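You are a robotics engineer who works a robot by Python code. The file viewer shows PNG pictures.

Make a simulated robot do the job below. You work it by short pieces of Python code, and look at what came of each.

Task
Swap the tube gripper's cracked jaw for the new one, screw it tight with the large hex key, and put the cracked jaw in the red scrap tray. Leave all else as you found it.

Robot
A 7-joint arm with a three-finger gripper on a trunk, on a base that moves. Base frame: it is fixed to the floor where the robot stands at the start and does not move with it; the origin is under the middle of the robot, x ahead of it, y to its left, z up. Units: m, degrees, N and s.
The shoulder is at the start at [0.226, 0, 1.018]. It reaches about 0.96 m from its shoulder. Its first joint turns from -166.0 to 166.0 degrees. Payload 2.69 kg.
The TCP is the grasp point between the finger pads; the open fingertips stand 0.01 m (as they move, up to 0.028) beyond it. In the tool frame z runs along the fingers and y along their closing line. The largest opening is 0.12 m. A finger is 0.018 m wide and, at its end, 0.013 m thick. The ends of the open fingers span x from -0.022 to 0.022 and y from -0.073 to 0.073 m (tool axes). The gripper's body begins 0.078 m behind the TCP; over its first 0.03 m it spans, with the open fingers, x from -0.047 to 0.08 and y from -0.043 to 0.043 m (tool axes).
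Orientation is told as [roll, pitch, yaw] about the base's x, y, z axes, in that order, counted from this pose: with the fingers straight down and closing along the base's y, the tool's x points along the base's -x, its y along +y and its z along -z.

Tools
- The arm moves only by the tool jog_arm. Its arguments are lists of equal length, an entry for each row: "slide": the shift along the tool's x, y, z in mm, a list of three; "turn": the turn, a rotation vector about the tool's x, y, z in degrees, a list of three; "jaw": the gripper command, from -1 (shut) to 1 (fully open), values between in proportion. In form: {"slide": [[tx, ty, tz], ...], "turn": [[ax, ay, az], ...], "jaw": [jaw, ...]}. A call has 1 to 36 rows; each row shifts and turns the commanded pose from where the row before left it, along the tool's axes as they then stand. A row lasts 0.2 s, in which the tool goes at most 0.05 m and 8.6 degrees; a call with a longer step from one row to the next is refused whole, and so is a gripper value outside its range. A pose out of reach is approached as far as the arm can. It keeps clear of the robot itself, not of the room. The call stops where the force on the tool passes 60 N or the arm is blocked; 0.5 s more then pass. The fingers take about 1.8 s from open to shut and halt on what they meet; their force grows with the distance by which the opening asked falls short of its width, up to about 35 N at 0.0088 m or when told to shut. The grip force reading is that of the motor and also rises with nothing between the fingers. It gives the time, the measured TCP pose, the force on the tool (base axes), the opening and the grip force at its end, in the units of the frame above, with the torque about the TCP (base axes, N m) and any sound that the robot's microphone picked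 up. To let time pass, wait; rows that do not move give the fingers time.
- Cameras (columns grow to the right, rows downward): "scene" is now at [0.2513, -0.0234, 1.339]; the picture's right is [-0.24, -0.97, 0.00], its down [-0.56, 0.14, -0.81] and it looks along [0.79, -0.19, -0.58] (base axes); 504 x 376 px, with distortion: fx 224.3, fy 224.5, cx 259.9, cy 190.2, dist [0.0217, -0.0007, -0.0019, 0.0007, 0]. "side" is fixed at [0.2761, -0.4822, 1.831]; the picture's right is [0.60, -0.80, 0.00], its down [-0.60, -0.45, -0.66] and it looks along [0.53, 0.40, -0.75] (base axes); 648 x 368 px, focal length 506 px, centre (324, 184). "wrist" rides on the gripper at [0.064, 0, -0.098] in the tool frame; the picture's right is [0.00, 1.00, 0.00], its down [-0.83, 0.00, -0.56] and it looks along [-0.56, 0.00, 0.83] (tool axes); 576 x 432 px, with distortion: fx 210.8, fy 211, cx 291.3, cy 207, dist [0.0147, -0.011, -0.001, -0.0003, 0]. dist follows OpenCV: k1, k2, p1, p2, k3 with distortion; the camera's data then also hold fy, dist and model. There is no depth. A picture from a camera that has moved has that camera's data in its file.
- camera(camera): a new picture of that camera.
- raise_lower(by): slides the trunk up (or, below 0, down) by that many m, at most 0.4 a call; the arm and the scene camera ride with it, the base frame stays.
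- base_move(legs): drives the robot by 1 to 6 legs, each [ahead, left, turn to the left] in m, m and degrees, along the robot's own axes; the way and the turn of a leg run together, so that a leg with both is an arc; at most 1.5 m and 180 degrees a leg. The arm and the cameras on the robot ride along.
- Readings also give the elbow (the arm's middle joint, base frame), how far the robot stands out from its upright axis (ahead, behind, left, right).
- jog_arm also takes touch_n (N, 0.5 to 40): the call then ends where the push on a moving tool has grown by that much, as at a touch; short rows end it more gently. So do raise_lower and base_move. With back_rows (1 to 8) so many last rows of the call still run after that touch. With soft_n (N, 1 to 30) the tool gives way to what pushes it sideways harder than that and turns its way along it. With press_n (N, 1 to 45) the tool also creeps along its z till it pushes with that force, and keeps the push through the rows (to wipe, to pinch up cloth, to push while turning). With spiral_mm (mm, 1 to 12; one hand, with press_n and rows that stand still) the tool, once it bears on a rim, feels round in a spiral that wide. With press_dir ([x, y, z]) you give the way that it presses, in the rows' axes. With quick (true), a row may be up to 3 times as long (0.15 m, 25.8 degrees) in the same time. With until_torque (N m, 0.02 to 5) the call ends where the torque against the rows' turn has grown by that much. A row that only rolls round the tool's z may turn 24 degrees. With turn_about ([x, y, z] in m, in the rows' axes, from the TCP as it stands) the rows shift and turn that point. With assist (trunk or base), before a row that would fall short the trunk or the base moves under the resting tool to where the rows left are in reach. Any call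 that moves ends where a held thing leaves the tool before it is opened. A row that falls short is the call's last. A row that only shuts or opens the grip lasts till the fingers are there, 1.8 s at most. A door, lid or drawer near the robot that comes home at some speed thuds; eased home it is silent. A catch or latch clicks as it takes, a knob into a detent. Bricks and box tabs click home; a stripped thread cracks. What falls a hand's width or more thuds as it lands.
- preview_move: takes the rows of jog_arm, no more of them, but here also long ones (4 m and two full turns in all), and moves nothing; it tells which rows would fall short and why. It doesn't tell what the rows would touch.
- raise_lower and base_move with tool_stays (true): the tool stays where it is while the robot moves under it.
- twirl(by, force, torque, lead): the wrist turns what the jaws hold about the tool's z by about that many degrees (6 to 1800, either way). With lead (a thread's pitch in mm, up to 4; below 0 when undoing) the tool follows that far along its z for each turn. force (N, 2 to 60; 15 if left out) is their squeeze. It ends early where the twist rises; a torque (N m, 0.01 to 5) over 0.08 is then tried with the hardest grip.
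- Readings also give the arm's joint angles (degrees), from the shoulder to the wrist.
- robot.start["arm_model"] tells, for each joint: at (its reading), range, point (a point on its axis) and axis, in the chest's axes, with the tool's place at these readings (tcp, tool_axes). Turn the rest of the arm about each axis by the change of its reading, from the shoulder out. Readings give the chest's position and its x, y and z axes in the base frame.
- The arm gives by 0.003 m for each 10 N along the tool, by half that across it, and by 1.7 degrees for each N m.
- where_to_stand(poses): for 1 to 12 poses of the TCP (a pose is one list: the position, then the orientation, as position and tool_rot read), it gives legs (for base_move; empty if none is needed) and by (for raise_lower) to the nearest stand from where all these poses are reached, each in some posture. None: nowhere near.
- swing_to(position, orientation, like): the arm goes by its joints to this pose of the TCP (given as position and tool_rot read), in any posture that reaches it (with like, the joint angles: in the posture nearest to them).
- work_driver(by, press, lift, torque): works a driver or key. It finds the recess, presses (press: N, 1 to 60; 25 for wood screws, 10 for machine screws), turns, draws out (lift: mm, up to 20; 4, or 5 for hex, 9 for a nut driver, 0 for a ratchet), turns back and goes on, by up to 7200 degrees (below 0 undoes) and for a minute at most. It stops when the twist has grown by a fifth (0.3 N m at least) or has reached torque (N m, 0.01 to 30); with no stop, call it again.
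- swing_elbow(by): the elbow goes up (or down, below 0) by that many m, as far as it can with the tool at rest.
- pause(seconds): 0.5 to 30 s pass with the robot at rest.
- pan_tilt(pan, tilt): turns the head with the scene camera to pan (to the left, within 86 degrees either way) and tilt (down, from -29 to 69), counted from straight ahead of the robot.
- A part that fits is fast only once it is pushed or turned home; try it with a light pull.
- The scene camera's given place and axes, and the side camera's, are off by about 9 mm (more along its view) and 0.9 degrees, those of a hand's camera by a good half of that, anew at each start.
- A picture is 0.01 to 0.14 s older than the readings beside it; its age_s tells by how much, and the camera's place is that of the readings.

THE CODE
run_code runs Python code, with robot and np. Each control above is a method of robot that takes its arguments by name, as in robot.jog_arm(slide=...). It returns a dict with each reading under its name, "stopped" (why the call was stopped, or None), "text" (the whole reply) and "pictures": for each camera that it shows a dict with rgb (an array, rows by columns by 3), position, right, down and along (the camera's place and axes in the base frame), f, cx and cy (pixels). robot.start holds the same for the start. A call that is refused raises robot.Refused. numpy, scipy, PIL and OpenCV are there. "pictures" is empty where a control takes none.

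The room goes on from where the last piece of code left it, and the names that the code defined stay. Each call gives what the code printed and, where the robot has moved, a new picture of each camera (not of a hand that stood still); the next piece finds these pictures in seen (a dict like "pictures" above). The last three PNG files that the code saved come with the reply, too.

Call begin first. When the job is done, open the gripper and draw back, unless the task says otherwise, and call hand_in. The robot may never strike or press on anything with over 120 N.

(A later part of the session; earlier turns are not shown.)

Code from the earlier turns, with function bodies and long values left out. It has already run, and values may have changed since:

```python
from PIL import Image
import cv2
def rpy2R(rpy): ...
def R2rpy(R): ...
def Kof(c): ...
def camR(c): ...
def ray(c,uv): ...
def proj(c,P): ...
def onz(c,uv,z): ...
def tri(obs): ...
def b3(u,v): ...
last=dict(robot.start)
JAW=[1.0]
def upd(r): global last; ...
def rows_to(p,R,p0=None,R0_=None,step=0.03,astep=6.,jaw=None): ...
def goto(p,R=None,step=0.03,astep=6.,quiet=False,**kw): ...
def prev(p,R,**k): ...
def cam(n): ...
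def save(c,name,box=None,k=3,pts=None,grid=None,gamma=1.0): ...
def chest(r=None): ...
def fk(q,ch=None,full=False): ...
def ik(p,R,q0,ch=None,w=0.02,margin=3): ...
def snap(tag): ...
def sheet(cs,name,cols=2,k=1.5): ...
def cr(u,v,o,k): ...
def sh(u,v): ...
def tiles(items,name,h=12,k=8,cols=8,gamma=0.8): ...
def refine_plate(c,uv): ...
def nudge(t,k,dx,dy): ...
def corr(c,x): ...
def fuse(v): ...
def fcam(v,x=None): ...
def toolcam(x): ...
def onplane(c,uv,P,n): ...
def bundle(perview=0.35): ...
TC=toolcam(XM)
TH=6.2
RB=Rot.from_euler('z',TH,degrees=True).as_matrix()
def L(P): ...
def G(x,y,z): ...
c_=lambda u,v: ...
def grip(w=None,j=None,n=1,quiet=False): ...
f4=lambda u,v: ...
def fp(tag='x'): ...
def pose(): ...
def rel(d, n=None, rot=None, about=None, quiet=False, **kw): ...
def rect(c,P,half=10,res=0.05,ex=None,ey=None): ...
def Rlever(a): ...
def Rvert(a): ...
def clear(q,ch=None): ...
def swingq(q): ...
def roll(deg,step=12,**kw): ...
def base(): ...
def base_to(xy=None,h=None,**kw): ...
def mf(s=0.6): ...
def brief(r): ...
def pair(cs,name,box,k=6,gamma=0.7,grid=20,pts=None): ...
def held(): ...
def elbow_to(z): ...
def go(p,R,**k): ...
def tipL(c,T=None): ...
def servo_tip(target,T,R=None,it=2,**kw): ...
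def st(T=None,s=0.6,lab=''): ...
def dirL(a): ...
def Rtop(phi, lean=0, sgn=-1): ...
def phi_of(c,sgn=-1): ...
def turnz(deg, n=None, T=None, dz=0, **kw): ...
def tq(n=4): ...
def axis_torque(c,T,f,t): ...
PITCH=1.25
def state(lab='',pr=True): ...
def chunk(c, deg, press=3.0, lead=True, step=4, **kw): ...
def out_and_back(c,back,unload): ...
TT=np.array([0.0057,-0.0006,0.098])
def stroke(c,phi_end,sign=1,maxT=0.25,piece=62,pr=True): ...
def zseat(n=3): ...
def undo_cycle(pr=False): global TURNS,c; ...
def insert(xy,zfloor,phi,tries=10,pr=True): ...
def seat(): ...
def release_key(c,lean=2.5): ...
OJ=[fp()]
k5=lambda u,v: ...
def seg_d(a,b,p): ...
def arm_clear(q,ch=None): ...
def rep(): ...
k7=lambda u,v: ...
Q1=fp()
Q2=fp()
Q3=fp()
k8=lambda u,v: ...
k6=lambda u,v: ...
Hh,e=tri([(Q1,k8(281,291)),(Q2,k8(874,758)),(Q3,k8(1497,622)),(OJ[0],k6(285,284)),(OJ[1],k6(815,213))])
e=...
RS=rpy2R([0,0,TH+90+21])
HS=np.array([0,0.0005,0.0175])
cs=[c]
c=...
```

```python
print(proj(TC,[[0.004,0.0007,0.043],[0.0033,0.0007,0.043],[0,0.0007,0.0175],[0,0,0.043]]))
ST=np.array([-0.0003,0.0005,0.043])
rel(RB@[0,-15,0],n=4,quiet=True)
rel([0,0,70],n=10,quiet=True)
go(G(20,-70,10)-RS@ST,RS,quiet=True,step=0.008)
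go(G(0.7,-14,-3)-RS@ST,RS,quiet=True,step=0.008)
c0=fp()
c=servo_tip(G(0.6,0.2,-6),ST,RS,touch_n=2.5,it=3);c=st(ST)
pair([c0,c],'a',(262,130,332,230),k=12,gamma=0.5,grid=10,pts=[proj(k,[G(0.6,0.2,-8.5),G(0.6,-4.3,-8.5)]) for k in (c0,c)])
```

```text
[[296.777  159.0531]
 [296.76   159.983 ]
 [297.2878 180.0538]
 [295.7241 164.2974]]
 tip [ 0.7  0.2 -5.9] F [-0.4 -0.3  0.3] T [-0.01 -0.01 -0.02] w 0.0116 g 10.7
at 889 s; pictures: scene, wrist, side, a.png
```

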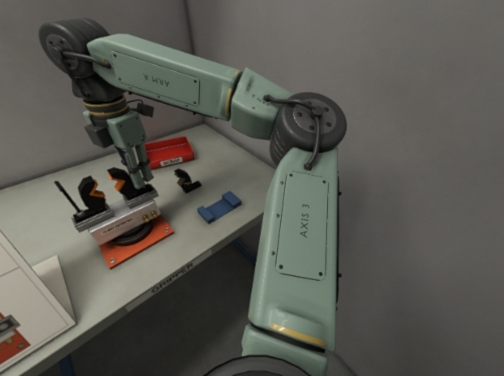

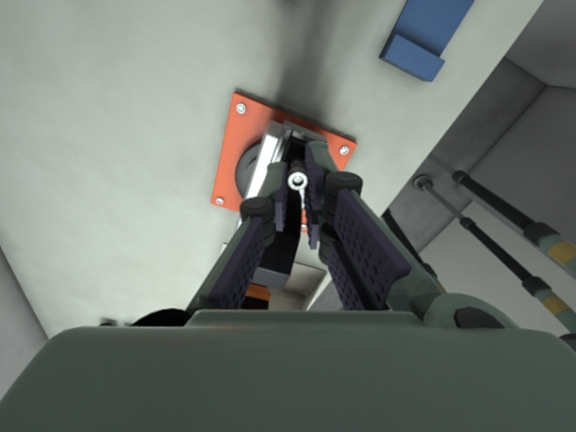

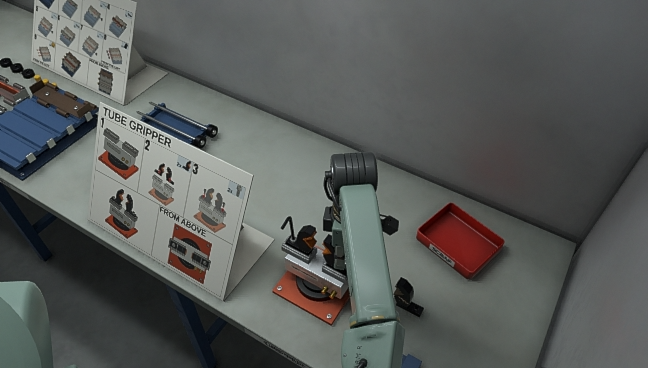

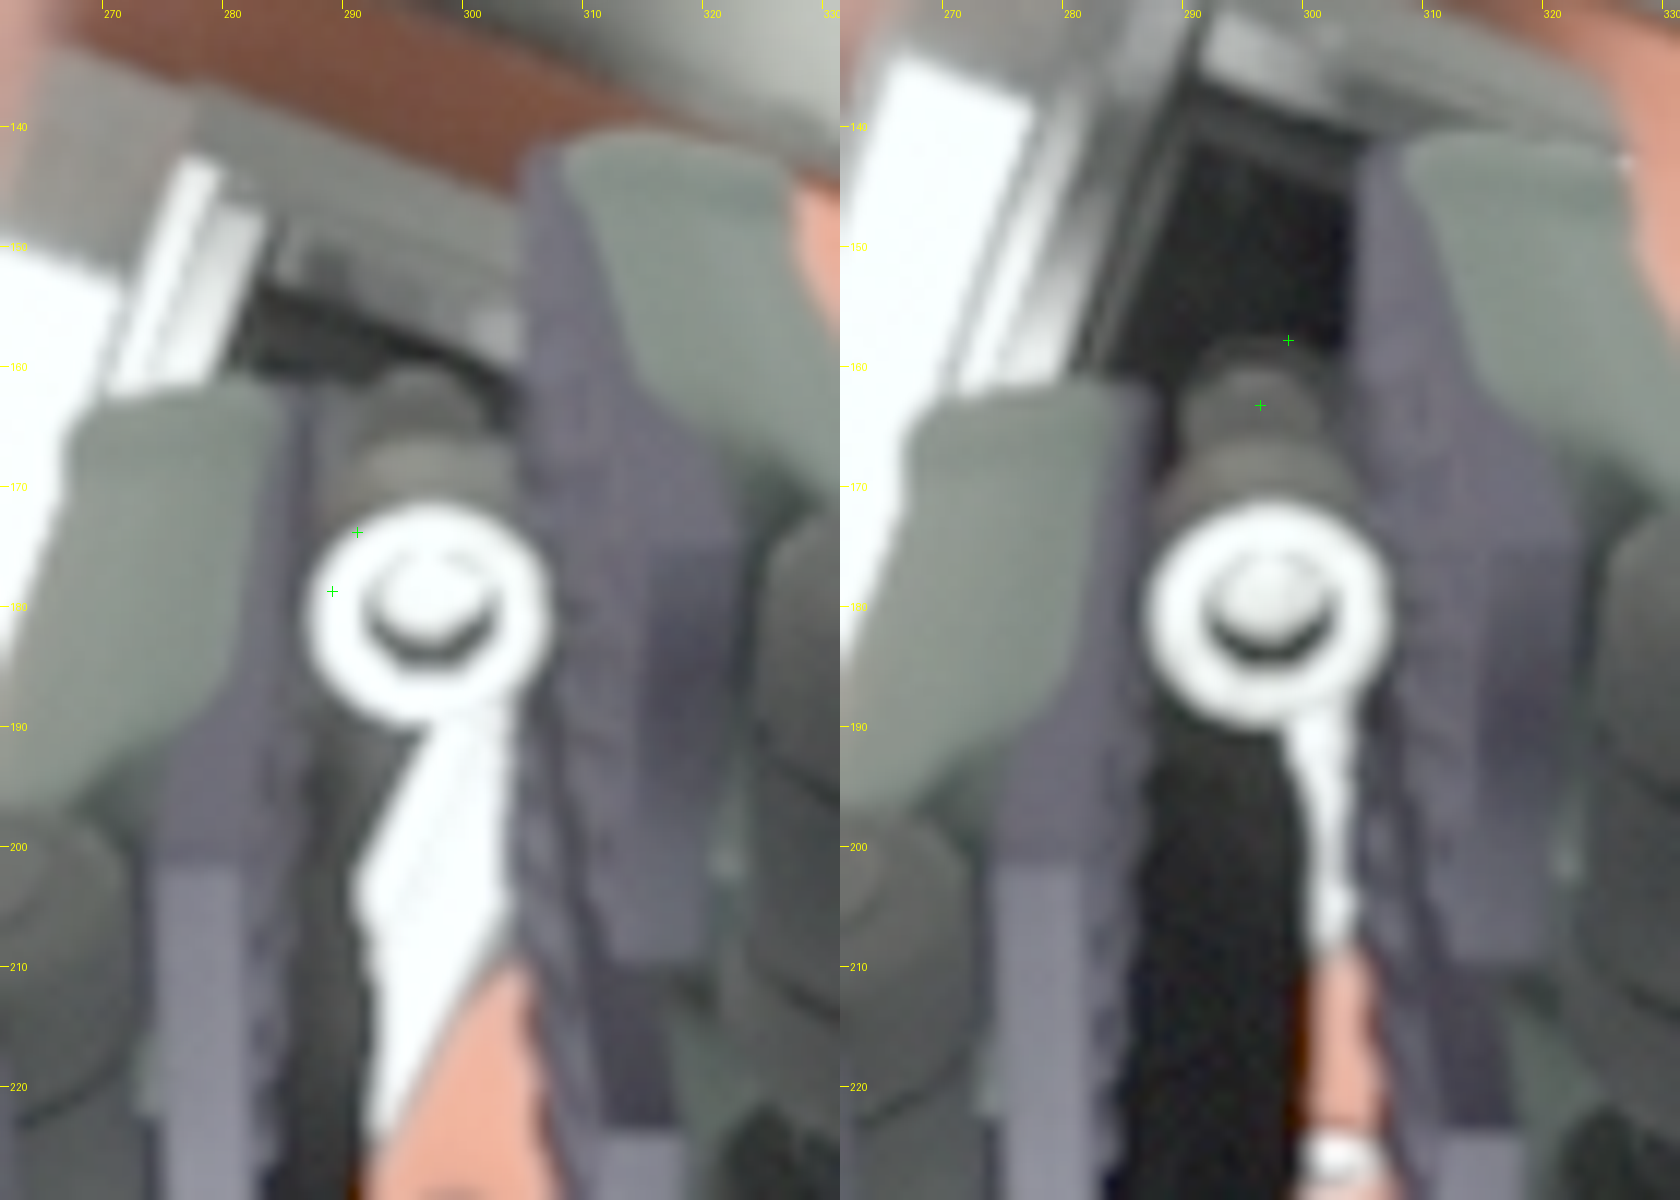

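```python
c=st(ST,lab='hover')
save(c,'a',box=(200,100,400,300),k=4,gamma=0.7,grid=20)
print(PITCH)
```

```text
hover tip [ 0.7  0.2 -5.9] F [-0.1 -0.2 -0.2] T [ 0.02 -0.   -0.02] w 0.0116 g 10.3
1.25
at 890 s; pictures: scene, wrist, side, a.png
```

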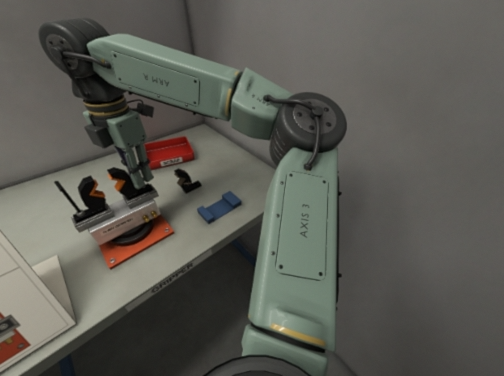

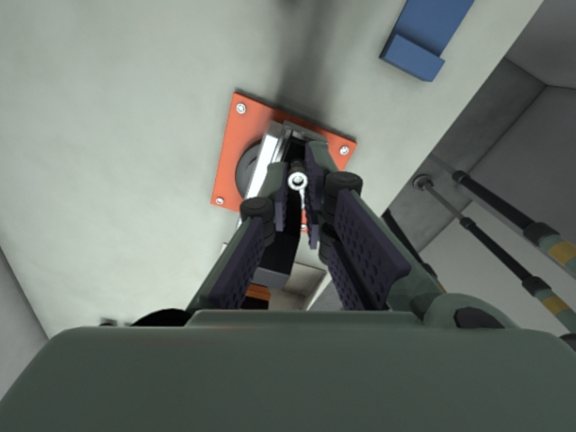

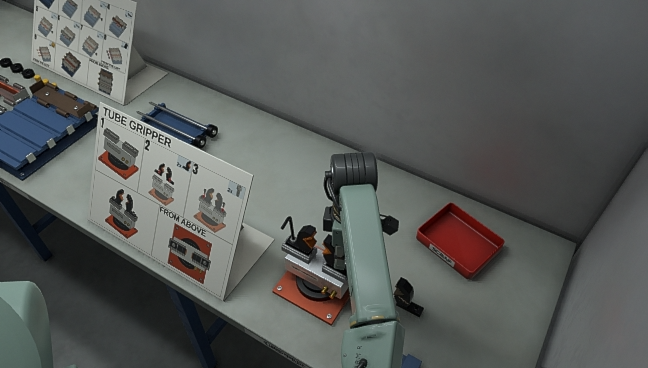

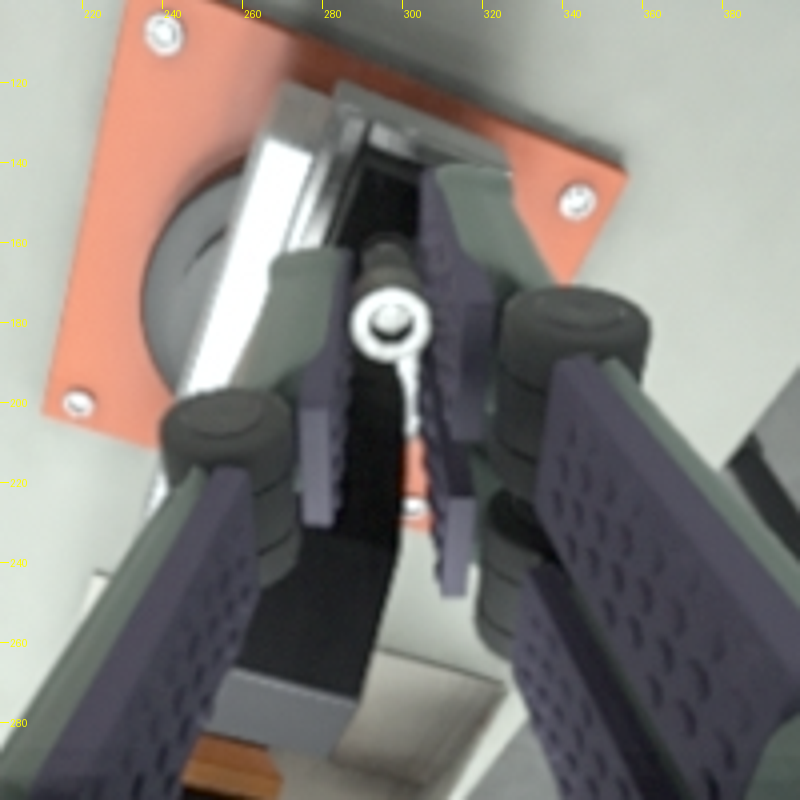

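```python
r=rel([0,0,-6],n=10,touch_n=2.5,quiet=True)
c=st(ST,lab='in1')
save(c,'a',box=(240,120,360,240),k=7,gamma=0.7,grid=20)
```

```text
in1 tip [  0.6  -0.1 -12.3] F [ 0.  -0.   0.2] T [0.   0.   0.01] w 0.0116 g 10.7
at 892 s; pictures: scene, wrist, side, a.png
```

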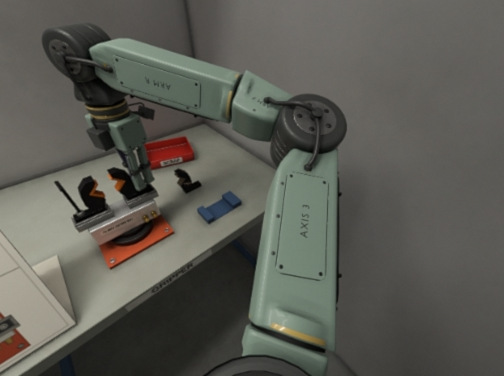

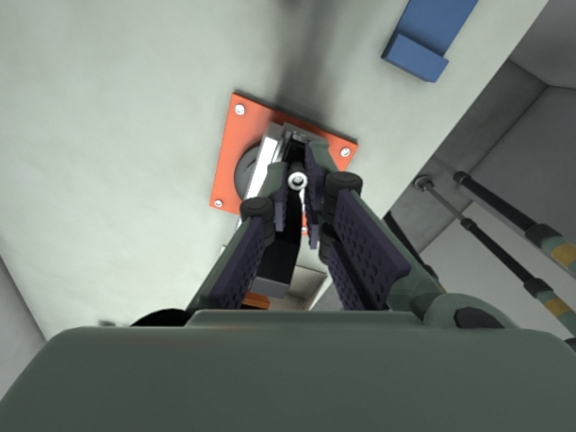

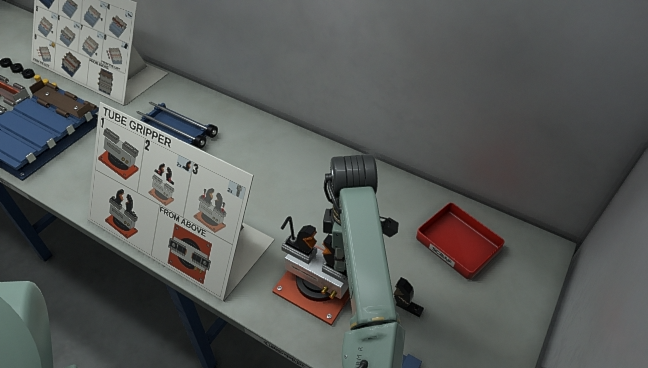

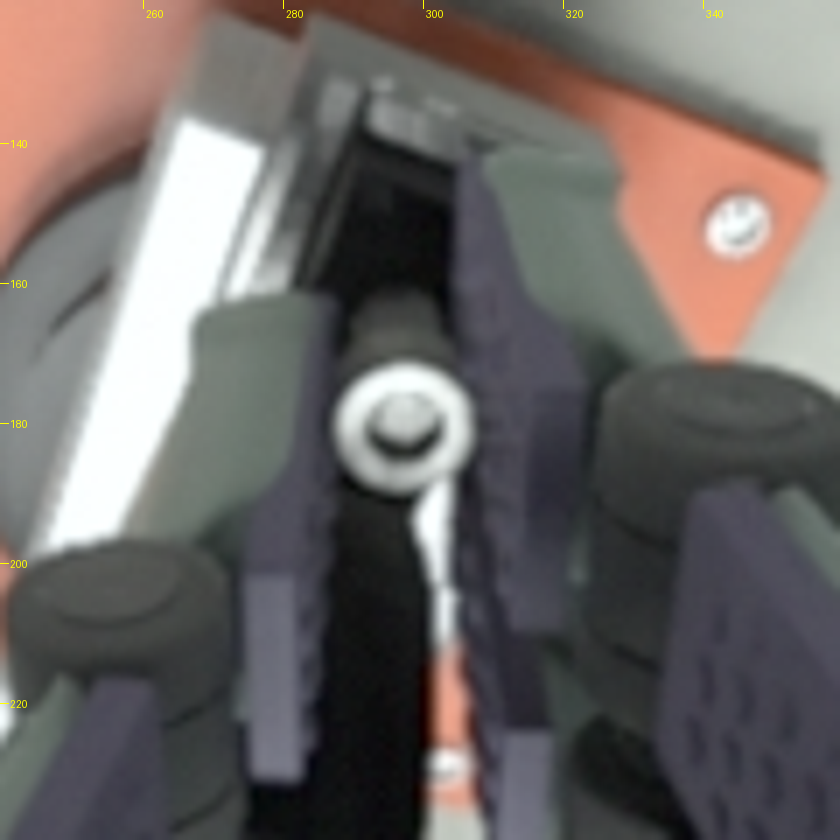

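```python
r=rel([0,0,-5],n=8,touch_n=2.5,quiet=True)
c=st(ST,lab='in2')
if not r['stopped']:
    r=rel([0,0,-5.5],n=11,touch_n=2.5,quiet=True)
    c=st(ST,lab='in3')
save(c,'a',box=(240,120,360,240),k=7,gamma=0.7,grid=20)
```

```text
in2 tip [  0.5  -0.3 -16.1] F [ 0.2 -0.3 -0.1] T [ 0.03  0.01 -0.01] w 0.0116 g 11.0
t 897.4 pos [0.7421, -0.1911, 0.9929] rot [-0.1, 0.1, 117.4] F [1.0, 0.4, -0.2] T [0.02, 0.02, -0.01] w 0.0116 g 10.8 q [23.3, 110.6, -77.5, 93.2, -68.4, 100.4, 106.2]
   | stopped in row 10: the force on the tool changed by as much as was asked; the commanded pose now lies on the row's line, as far along as the tool got
in3 tip [  0.9   0.3 -20.6] F [0.1 0.1 0.7] T [-0.02  0.02  0.01] w 0.0116 g 10.8
at 898 s; pictures: scene, wrist, side, a.png
```

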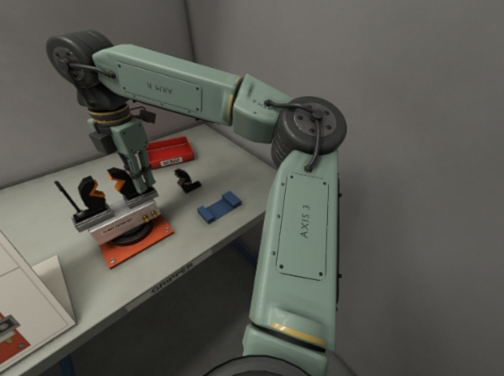

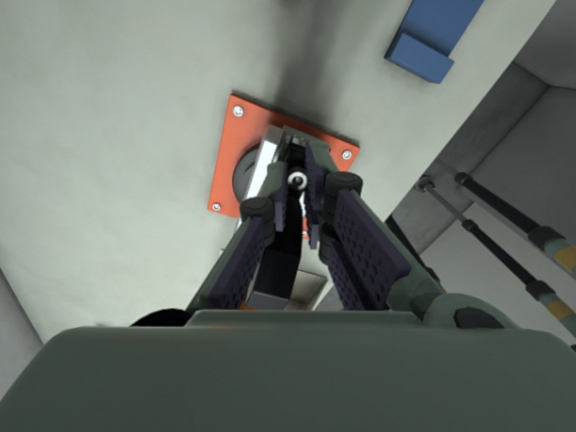

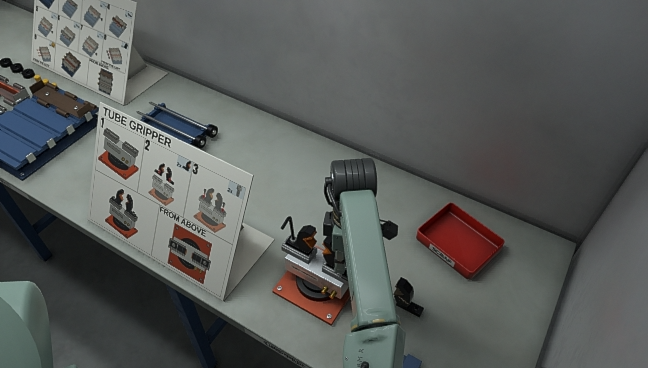

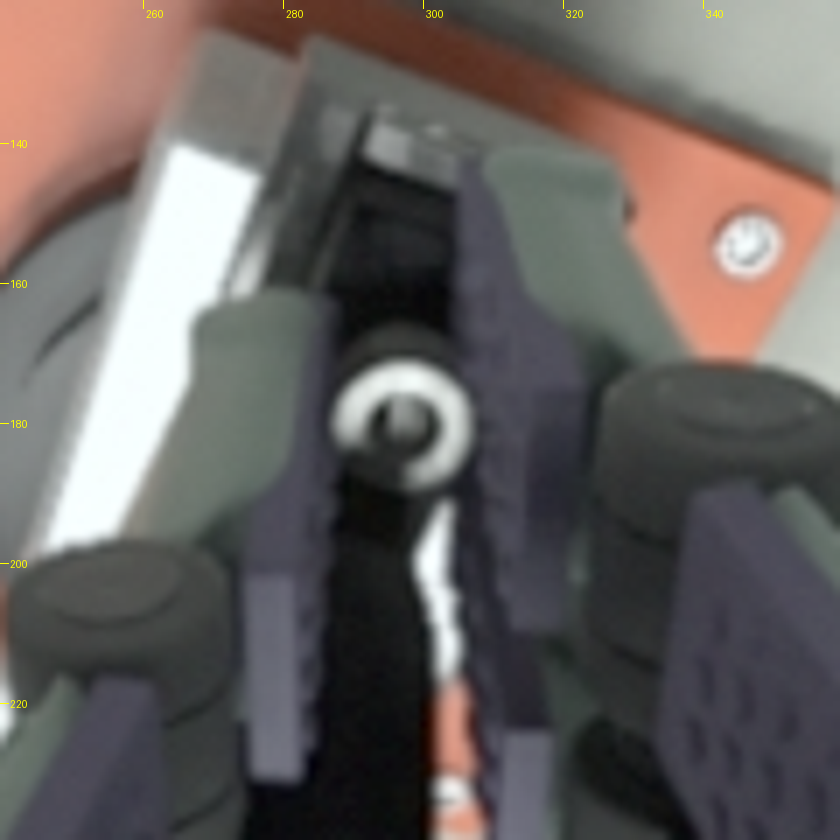

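```python
for i in range(3):
    r=rel([0,0,-0.6],n=2,quiet=True)
    c=st(ST,lab='p%d'%i)
    if last['mean force'][2]>2.5: break
save(c,'a',box=(240,120,360,240),k=7,gamma=0.7,grid=20)
```

```text
p0 tip [  1.2   0.2 -20.5] F [-0.   0.1  2.7] T [-0.01  0.04  0.02] w 0.0116 g 10.7
at 899 s; pictures: scene, wrist, side, a.png
```

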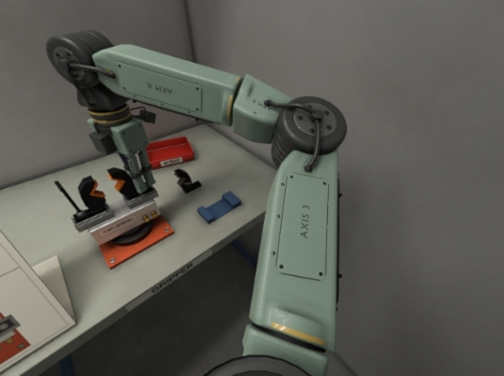

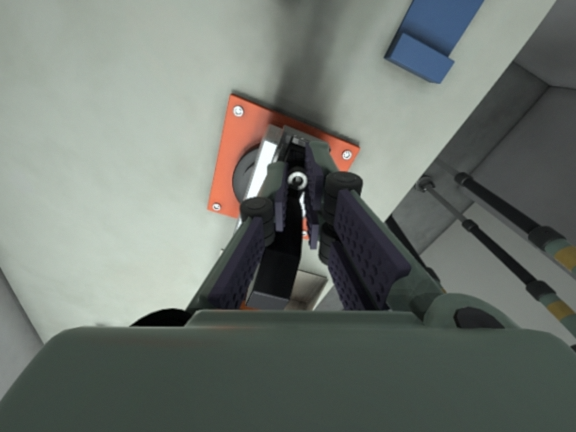

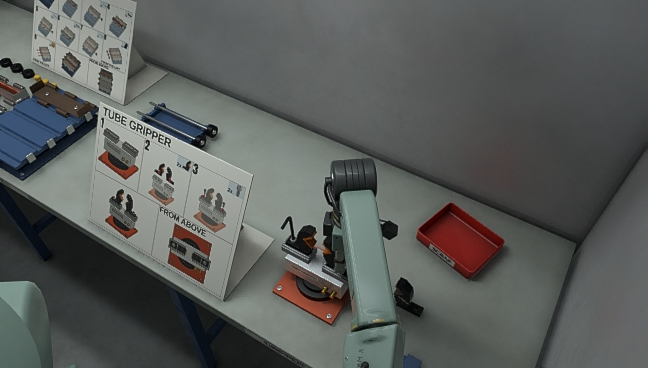

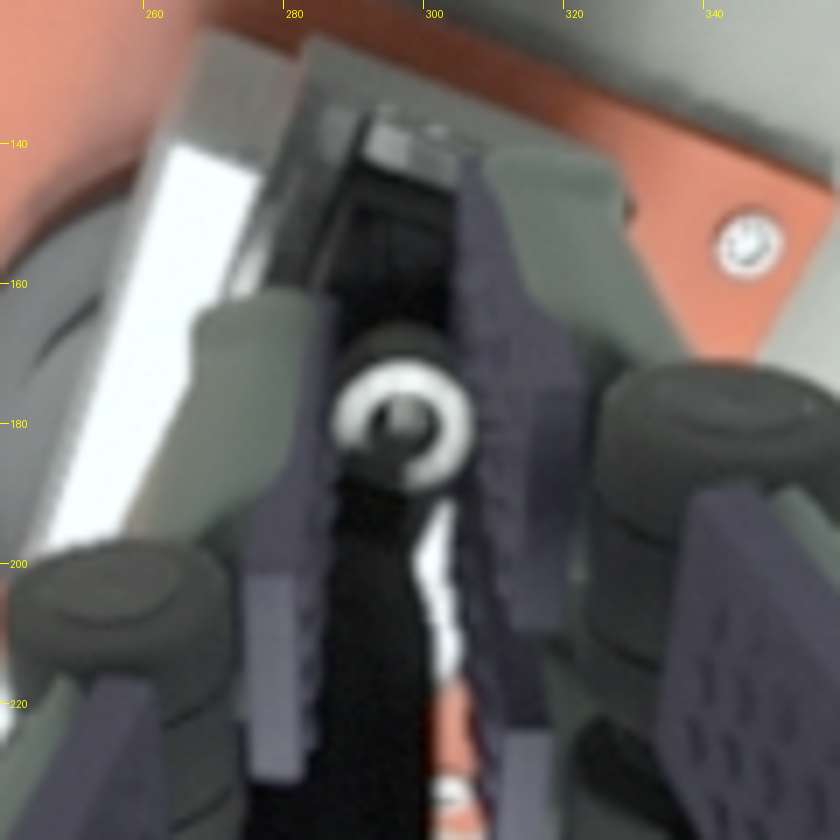

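```python
grip(0.016,n=4);c1=st(ST,lab='open1')
grip(0.020,n=4);c2=st(ST,lab='open2')
pair([c1,c2],'a',(260,140,340,220),k=7)
```

```text
t 900.3 pos [0.7406, -0.1919, 0.9922] rot [-0.1, 0.1, 117.4] F [0.05, -0.22, 0.19] T [0.01, 0.03, 0.01] w 0.0157 g 0.0 q [23.3, 110.6, -77.6, 93.3, -68.5, 100.4, 106.3]
open1 tip [  0.5  -0.  -21.1] F [-0.   0.4 -0.1] T [-0.01 -0.03 -0.04] w 0.0157 g 0.0
t 902.1 pos [0.7406, -0.1919, 0.9922] rot [-0.1, 0.1, 117.4] F [-0.09, 0.05, -0.03] T [0.01, -0.01, -0.02] w 0.0196 g 0.0 q [23.3, 110.6, -77.6, 93.3, -68.5, 100.4, 106.3]
open2 tip [  0.5  -0.  -21.1] F [ 0.5  0.1 -0.2] T [-0.01 -0.02  0.01] w 0.0196 g 0.0
at 903 s; pictures: scene, wrist, side, a.png
```

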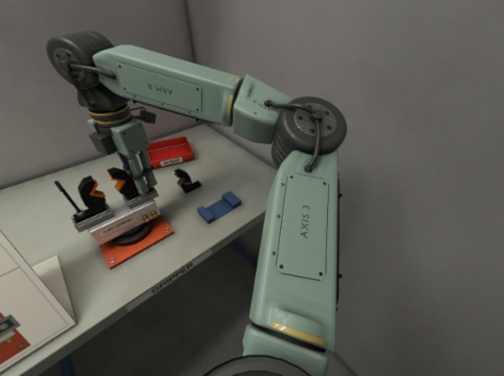

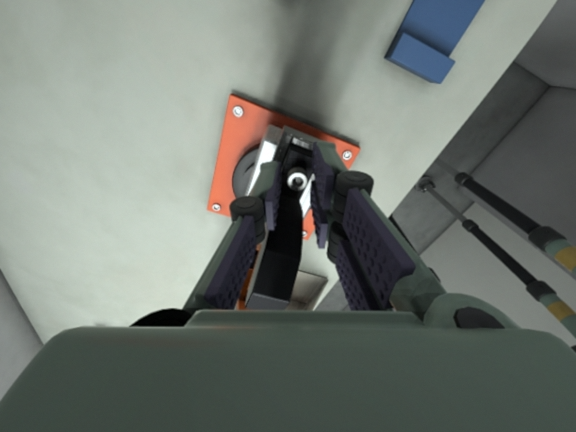

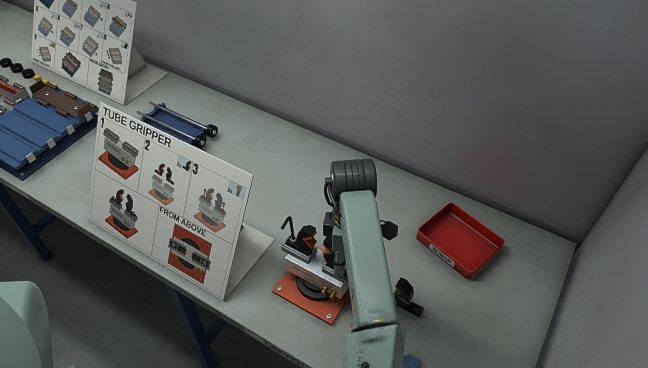

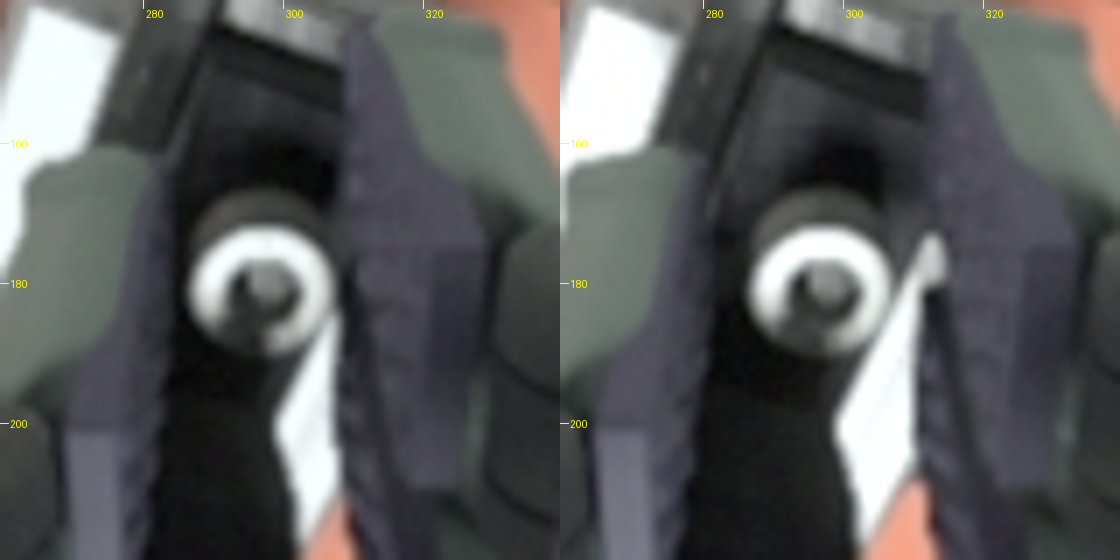

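```python
rel(RB@np.array([0.4,-1.0,14]),n=5,quiet=True,touch_n=3);c1=st(ST,lab='up')
rel(RB@np.array([0,-8.0,0]),n=3,quiet=True,touch_n=3);c2=st(ST,lab='up2')
grip(0.03,n=3,quiet=True);c3=st(ST,lab='up3')
ims=[rect(c,G(0.7,0.2,4.5),half=10,res=0.05) for c in (c1,c2,c3)]
Image.fromarray(np.hstack(ims)).save('a.png')
```

```text
up tip [ 1.4 -1.  -6.6] F [0.3 0.2 0.1] T [-0.01 -0.01  0.03] w 0.0196 g 0.0
up2 tip [ 1.  -9.2 -6.9] F [ 0.2  0.1 -0.2] T [-0.02  0.    0.01] w 0.0196 g 0.0
up3 tip [ 1.  -9.2 -6.9] F [ 0.  -0.   0.4] T [-0.02 -0.01 -0.02] w 0.0299 g 0.0
at 908 s; pictures: scene, wrist, side, a.png
```

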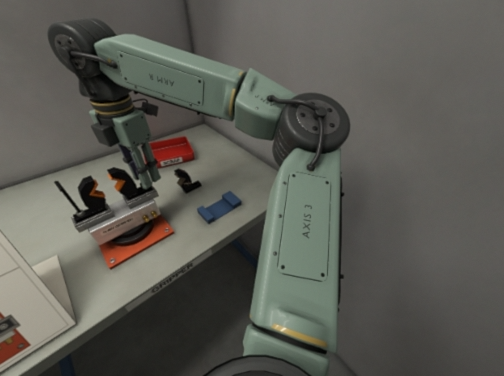

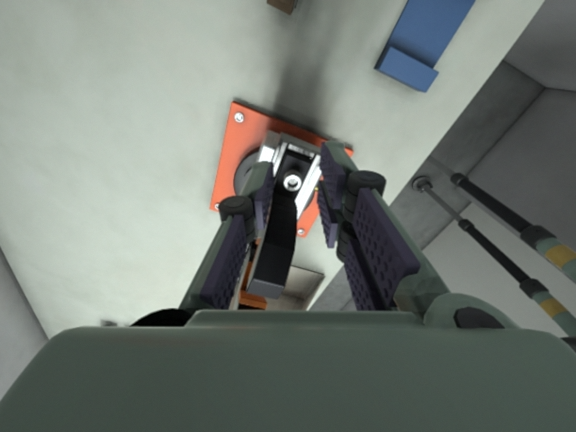

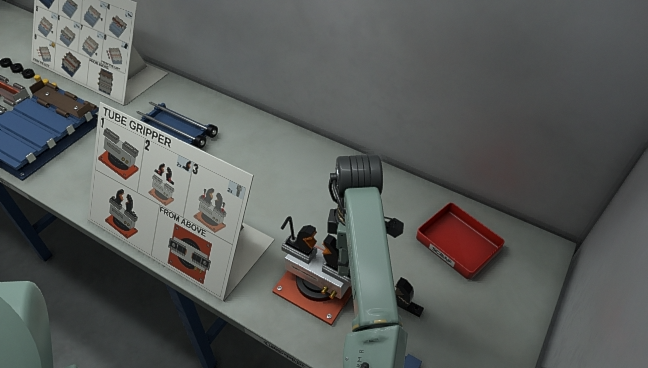

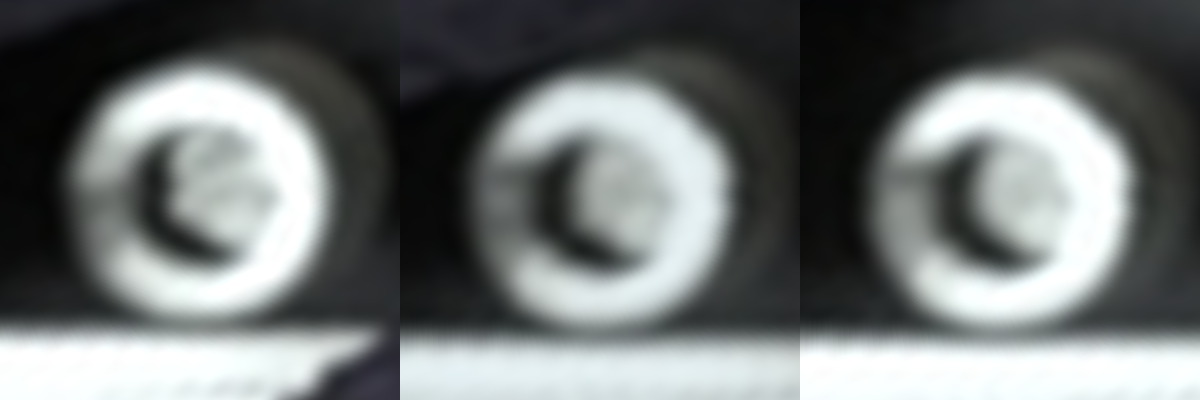

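```python
cs=[c2,c3]
for d in ([0,-3,0],[1.5,0,0],[0,-3,1],[-3,0,0],[0,-3,0],[1.5,-1,-1]):
    rel(RB@np.array(d,float),n=2,quiet=True,touch_n=3);mf(0.5);cs.append(fp())
def gray(im): return im.astype(np.float32).mean(2)
ims=[rect(c,G(0.7,0.2,4.5),half=10,res=0.05).astype(np.float32) for c in cs]
ref=gray(ims[-1]);al=[]
for im in ims:
    W=np.eye(2,3,dtype=np.float32)
    m=np.zeros((400,400),np.uint8);cv2.circle(m,(200,200),150,255,-1)
    try:
        cc,W=cv2.findTransformECC(ref,gray(im),W,cv2.MOTION_TRANSLATION,(3,50,1e-5),m,5)
    except Exception as e: print('ecc fail')
    print(W[:,2].round(1))
    al.append(cv2.warpAffine(im,W,(400,400),flags=cv2.INTER_LINEAR|cv2.WARP_INVERSE_MAP))
avg=np.mean(al,0)
Image.fromarray(np.clip(np.hstack([avg,ims[-1],ims[-3]]),0,255).astype(np.uint8)).resize((1800,600)).save('a.png')
```

```text
[13.5 -1.9]
[14.2 -2. ]
[5.2 8.8]
[12.1  3.2]
[10.1 -5.6]
[14.   1.3]
[ 4.8 -6.5]
[0. 0.]
at 916 s; pictures: scene, wrist, side, a.png
```

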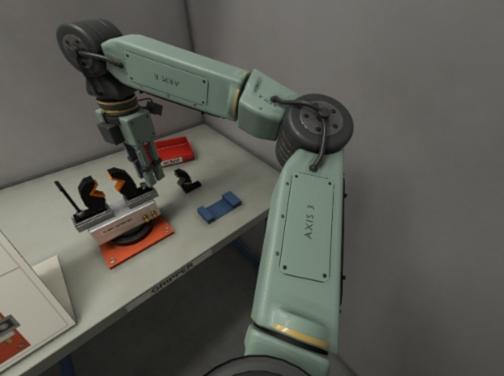

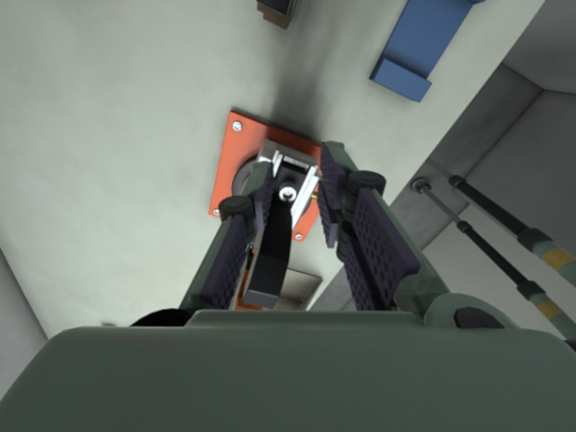

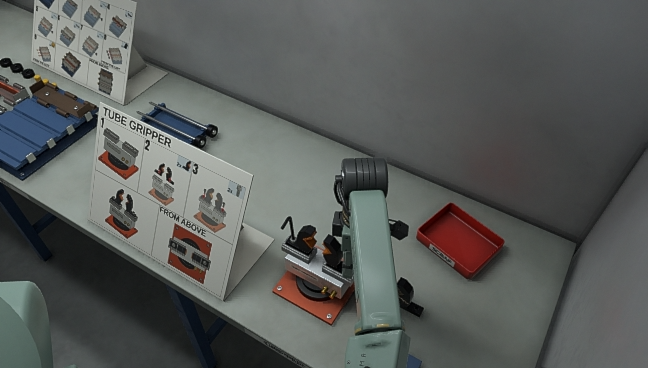

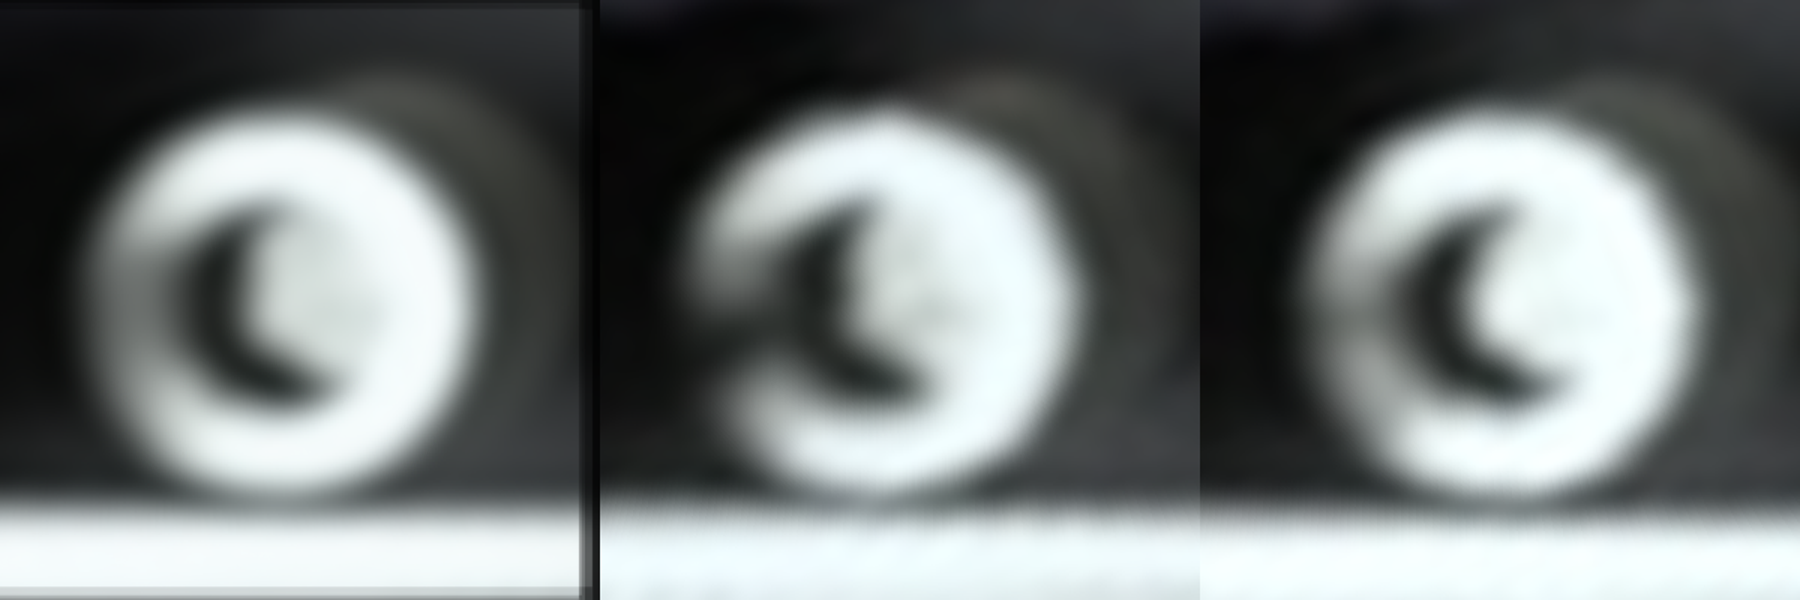

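```python
rel([0,0,125],n=10,quiet=True)
TT0=np.array([0.0065,0,0.098])
Rg=Rtop(185,4.1);tipK=G(0.3,128.4,-5.6)
pg=tipK-Rg@TT0
print(L(pg))
go(pg-Rg[:,2]*0.06,Rg)
c=st(TT0,lab='above')
save(c,'a',box=(220,80,380,240),k=5,gamma=0.7,grid=20,pts=proj(c,np.array([tipK,tipK-Rg[:,2]*0.09])))
```

```text
[-13.1 127.2  91.7]
t 922.2 pos [0.7087, -0.0673, 1.1231] rot [-0.2, 3.9, -168.9] F [0.3, 0.8, 0.5] T [-0.01, -0.04, 0.05] w 0.0299 g 0.1 q [7.7, 116.0, -63.5, 85.8, -66.3, 112.7, 47.6]
above tip [ -4.1 128.   54.6] F [-0.3 -0.1  0.2] T [-0.01 -0.01 -0.03] w 0.0299 g 0.1
at 923 s; pictures: scene, wrist, side, a.png
```

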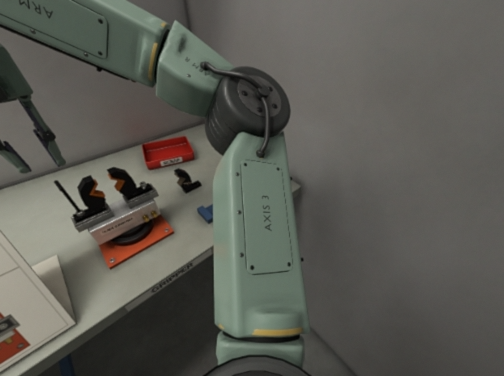

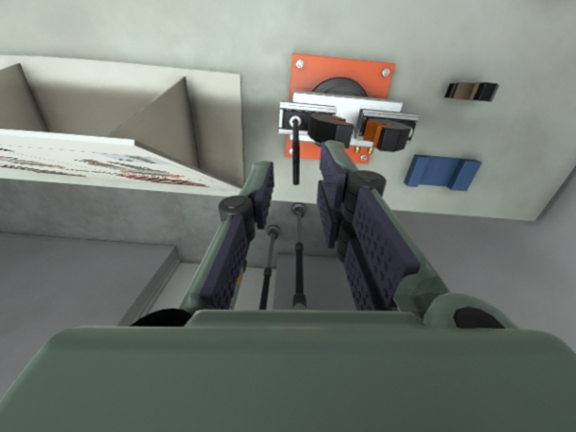

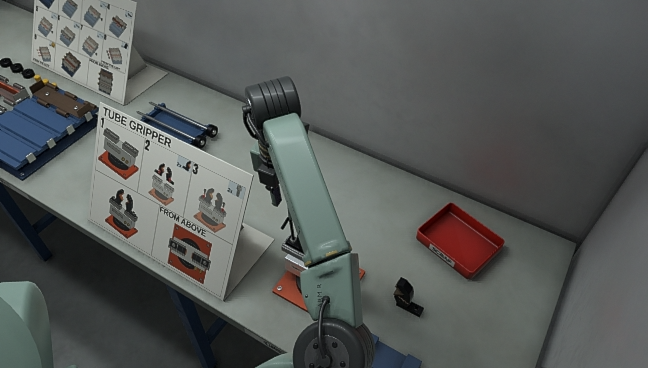

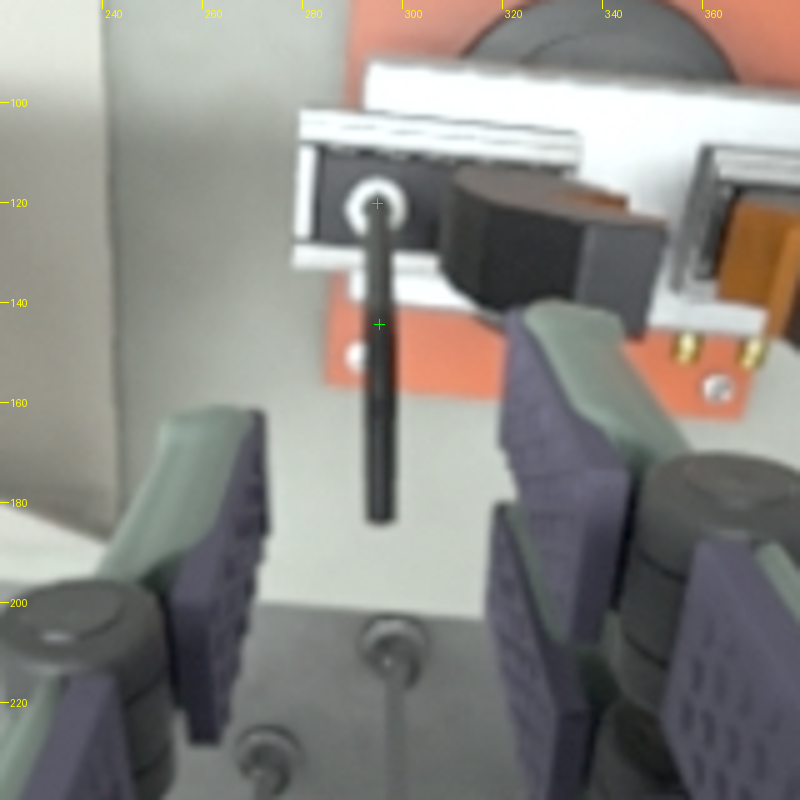

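```python
c=servo_tip(tipK-Rg[:,2]*0.02,TT0,Rg,it=2,touch_n=3)
c=servo_tip(tipK,TT0,Rg,it=2,touch_n=3)
c=st(TT0,lab='at')
save(c,'a',box=(220,100,380,260),k=5,gamma=0.7,grid=20,pts=proj(c,np.array([tipK,tipK-Rg[:,2]*0.09])))
```

```text
at tip [  0.3 128.1  -5. ] F [-0.3  0.1 -0.2] T [ 0.03 -0.02  0.01] w 0.0299 g 0.1
at 929 s; pictures: scene, wrist, side, a.png
```

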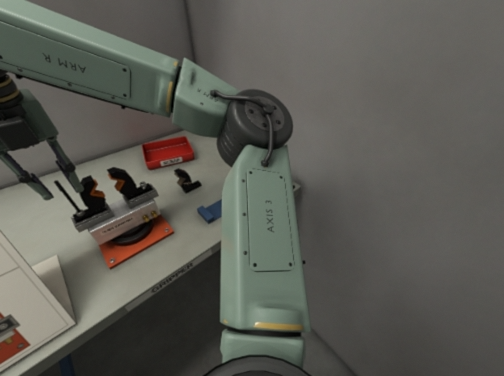

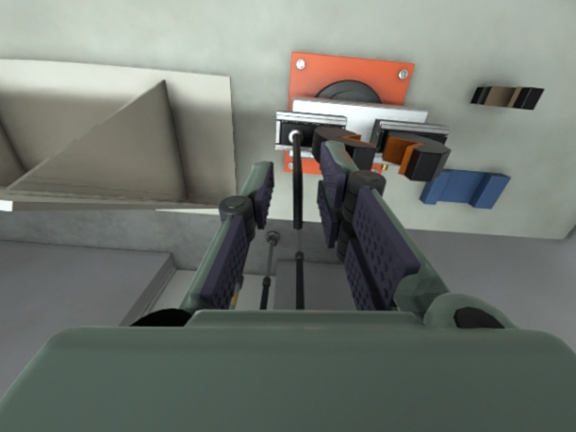

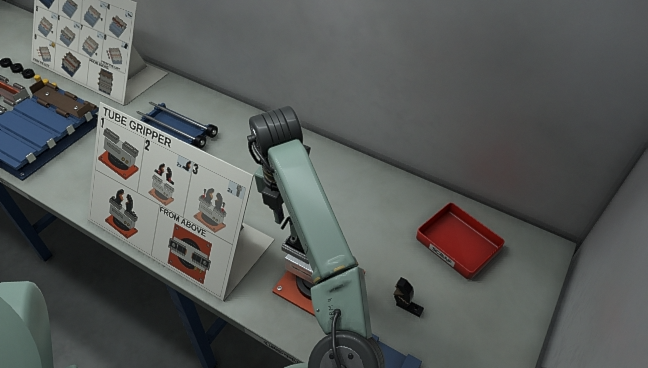

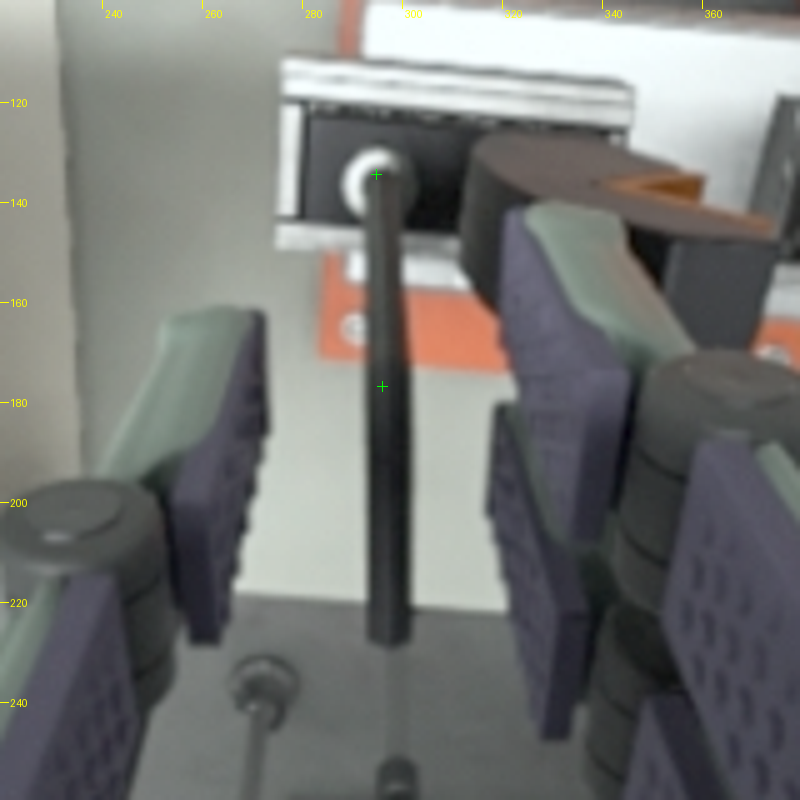

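```python
rel(RB@np.array([0,-0.4,-0.5]),n=1,quiet=True)
grip(0.012,n=4,quiet=True);c=st(TT0,lab='12')
grip(0.002,n=6);c1=st(TT0,lab='shut')
JAW[0]=-1
rel([0,0,0],n=4,rot=-np.cross([0,0,1],dirL(185))*4.1,about=TT0,quiet=True)
c2=state('upright')
pair([c1,c2],'a',(250,110,350,240),k=6,pts=[proj(c,np.array([c['tp']+c['tR']@TT])) for c in (c1,c2)])
```

```text
12 tip [ -0.4 127.5  -5.8] F [-0.3 -0.1  0.1] T [ 0.01 -0.01  0.02] w 0.0116 g 0.0
t 933.1 pos [0.7129, -0.067, 1.0626] rot [-0.2, 4.1, -169.0] F [0.41, 0.49, 0.04] T [0.05, 0.0, 0.03] w 0.0059 g 34.0 q [9.5, 110.6, -66.2, 93.5, -69.7, 108.1, 50.2]
shut tip [ -0.2 127.8  -5.5] F [0.6 0.3 0.1] T [ 0.01 -0.01  0.07] w 0.0059 g 34.2
upright phi 184.9 tip [ -1.6 128.2  -6.2] F [-0.3 -0.2  0.1] Tz 0.00 tilt [0.1 0. ] w 0.0059 q [  7 111 -68  88 -68 111  48]
at 935 s; pictures: scene, wrist, side, a.png
```

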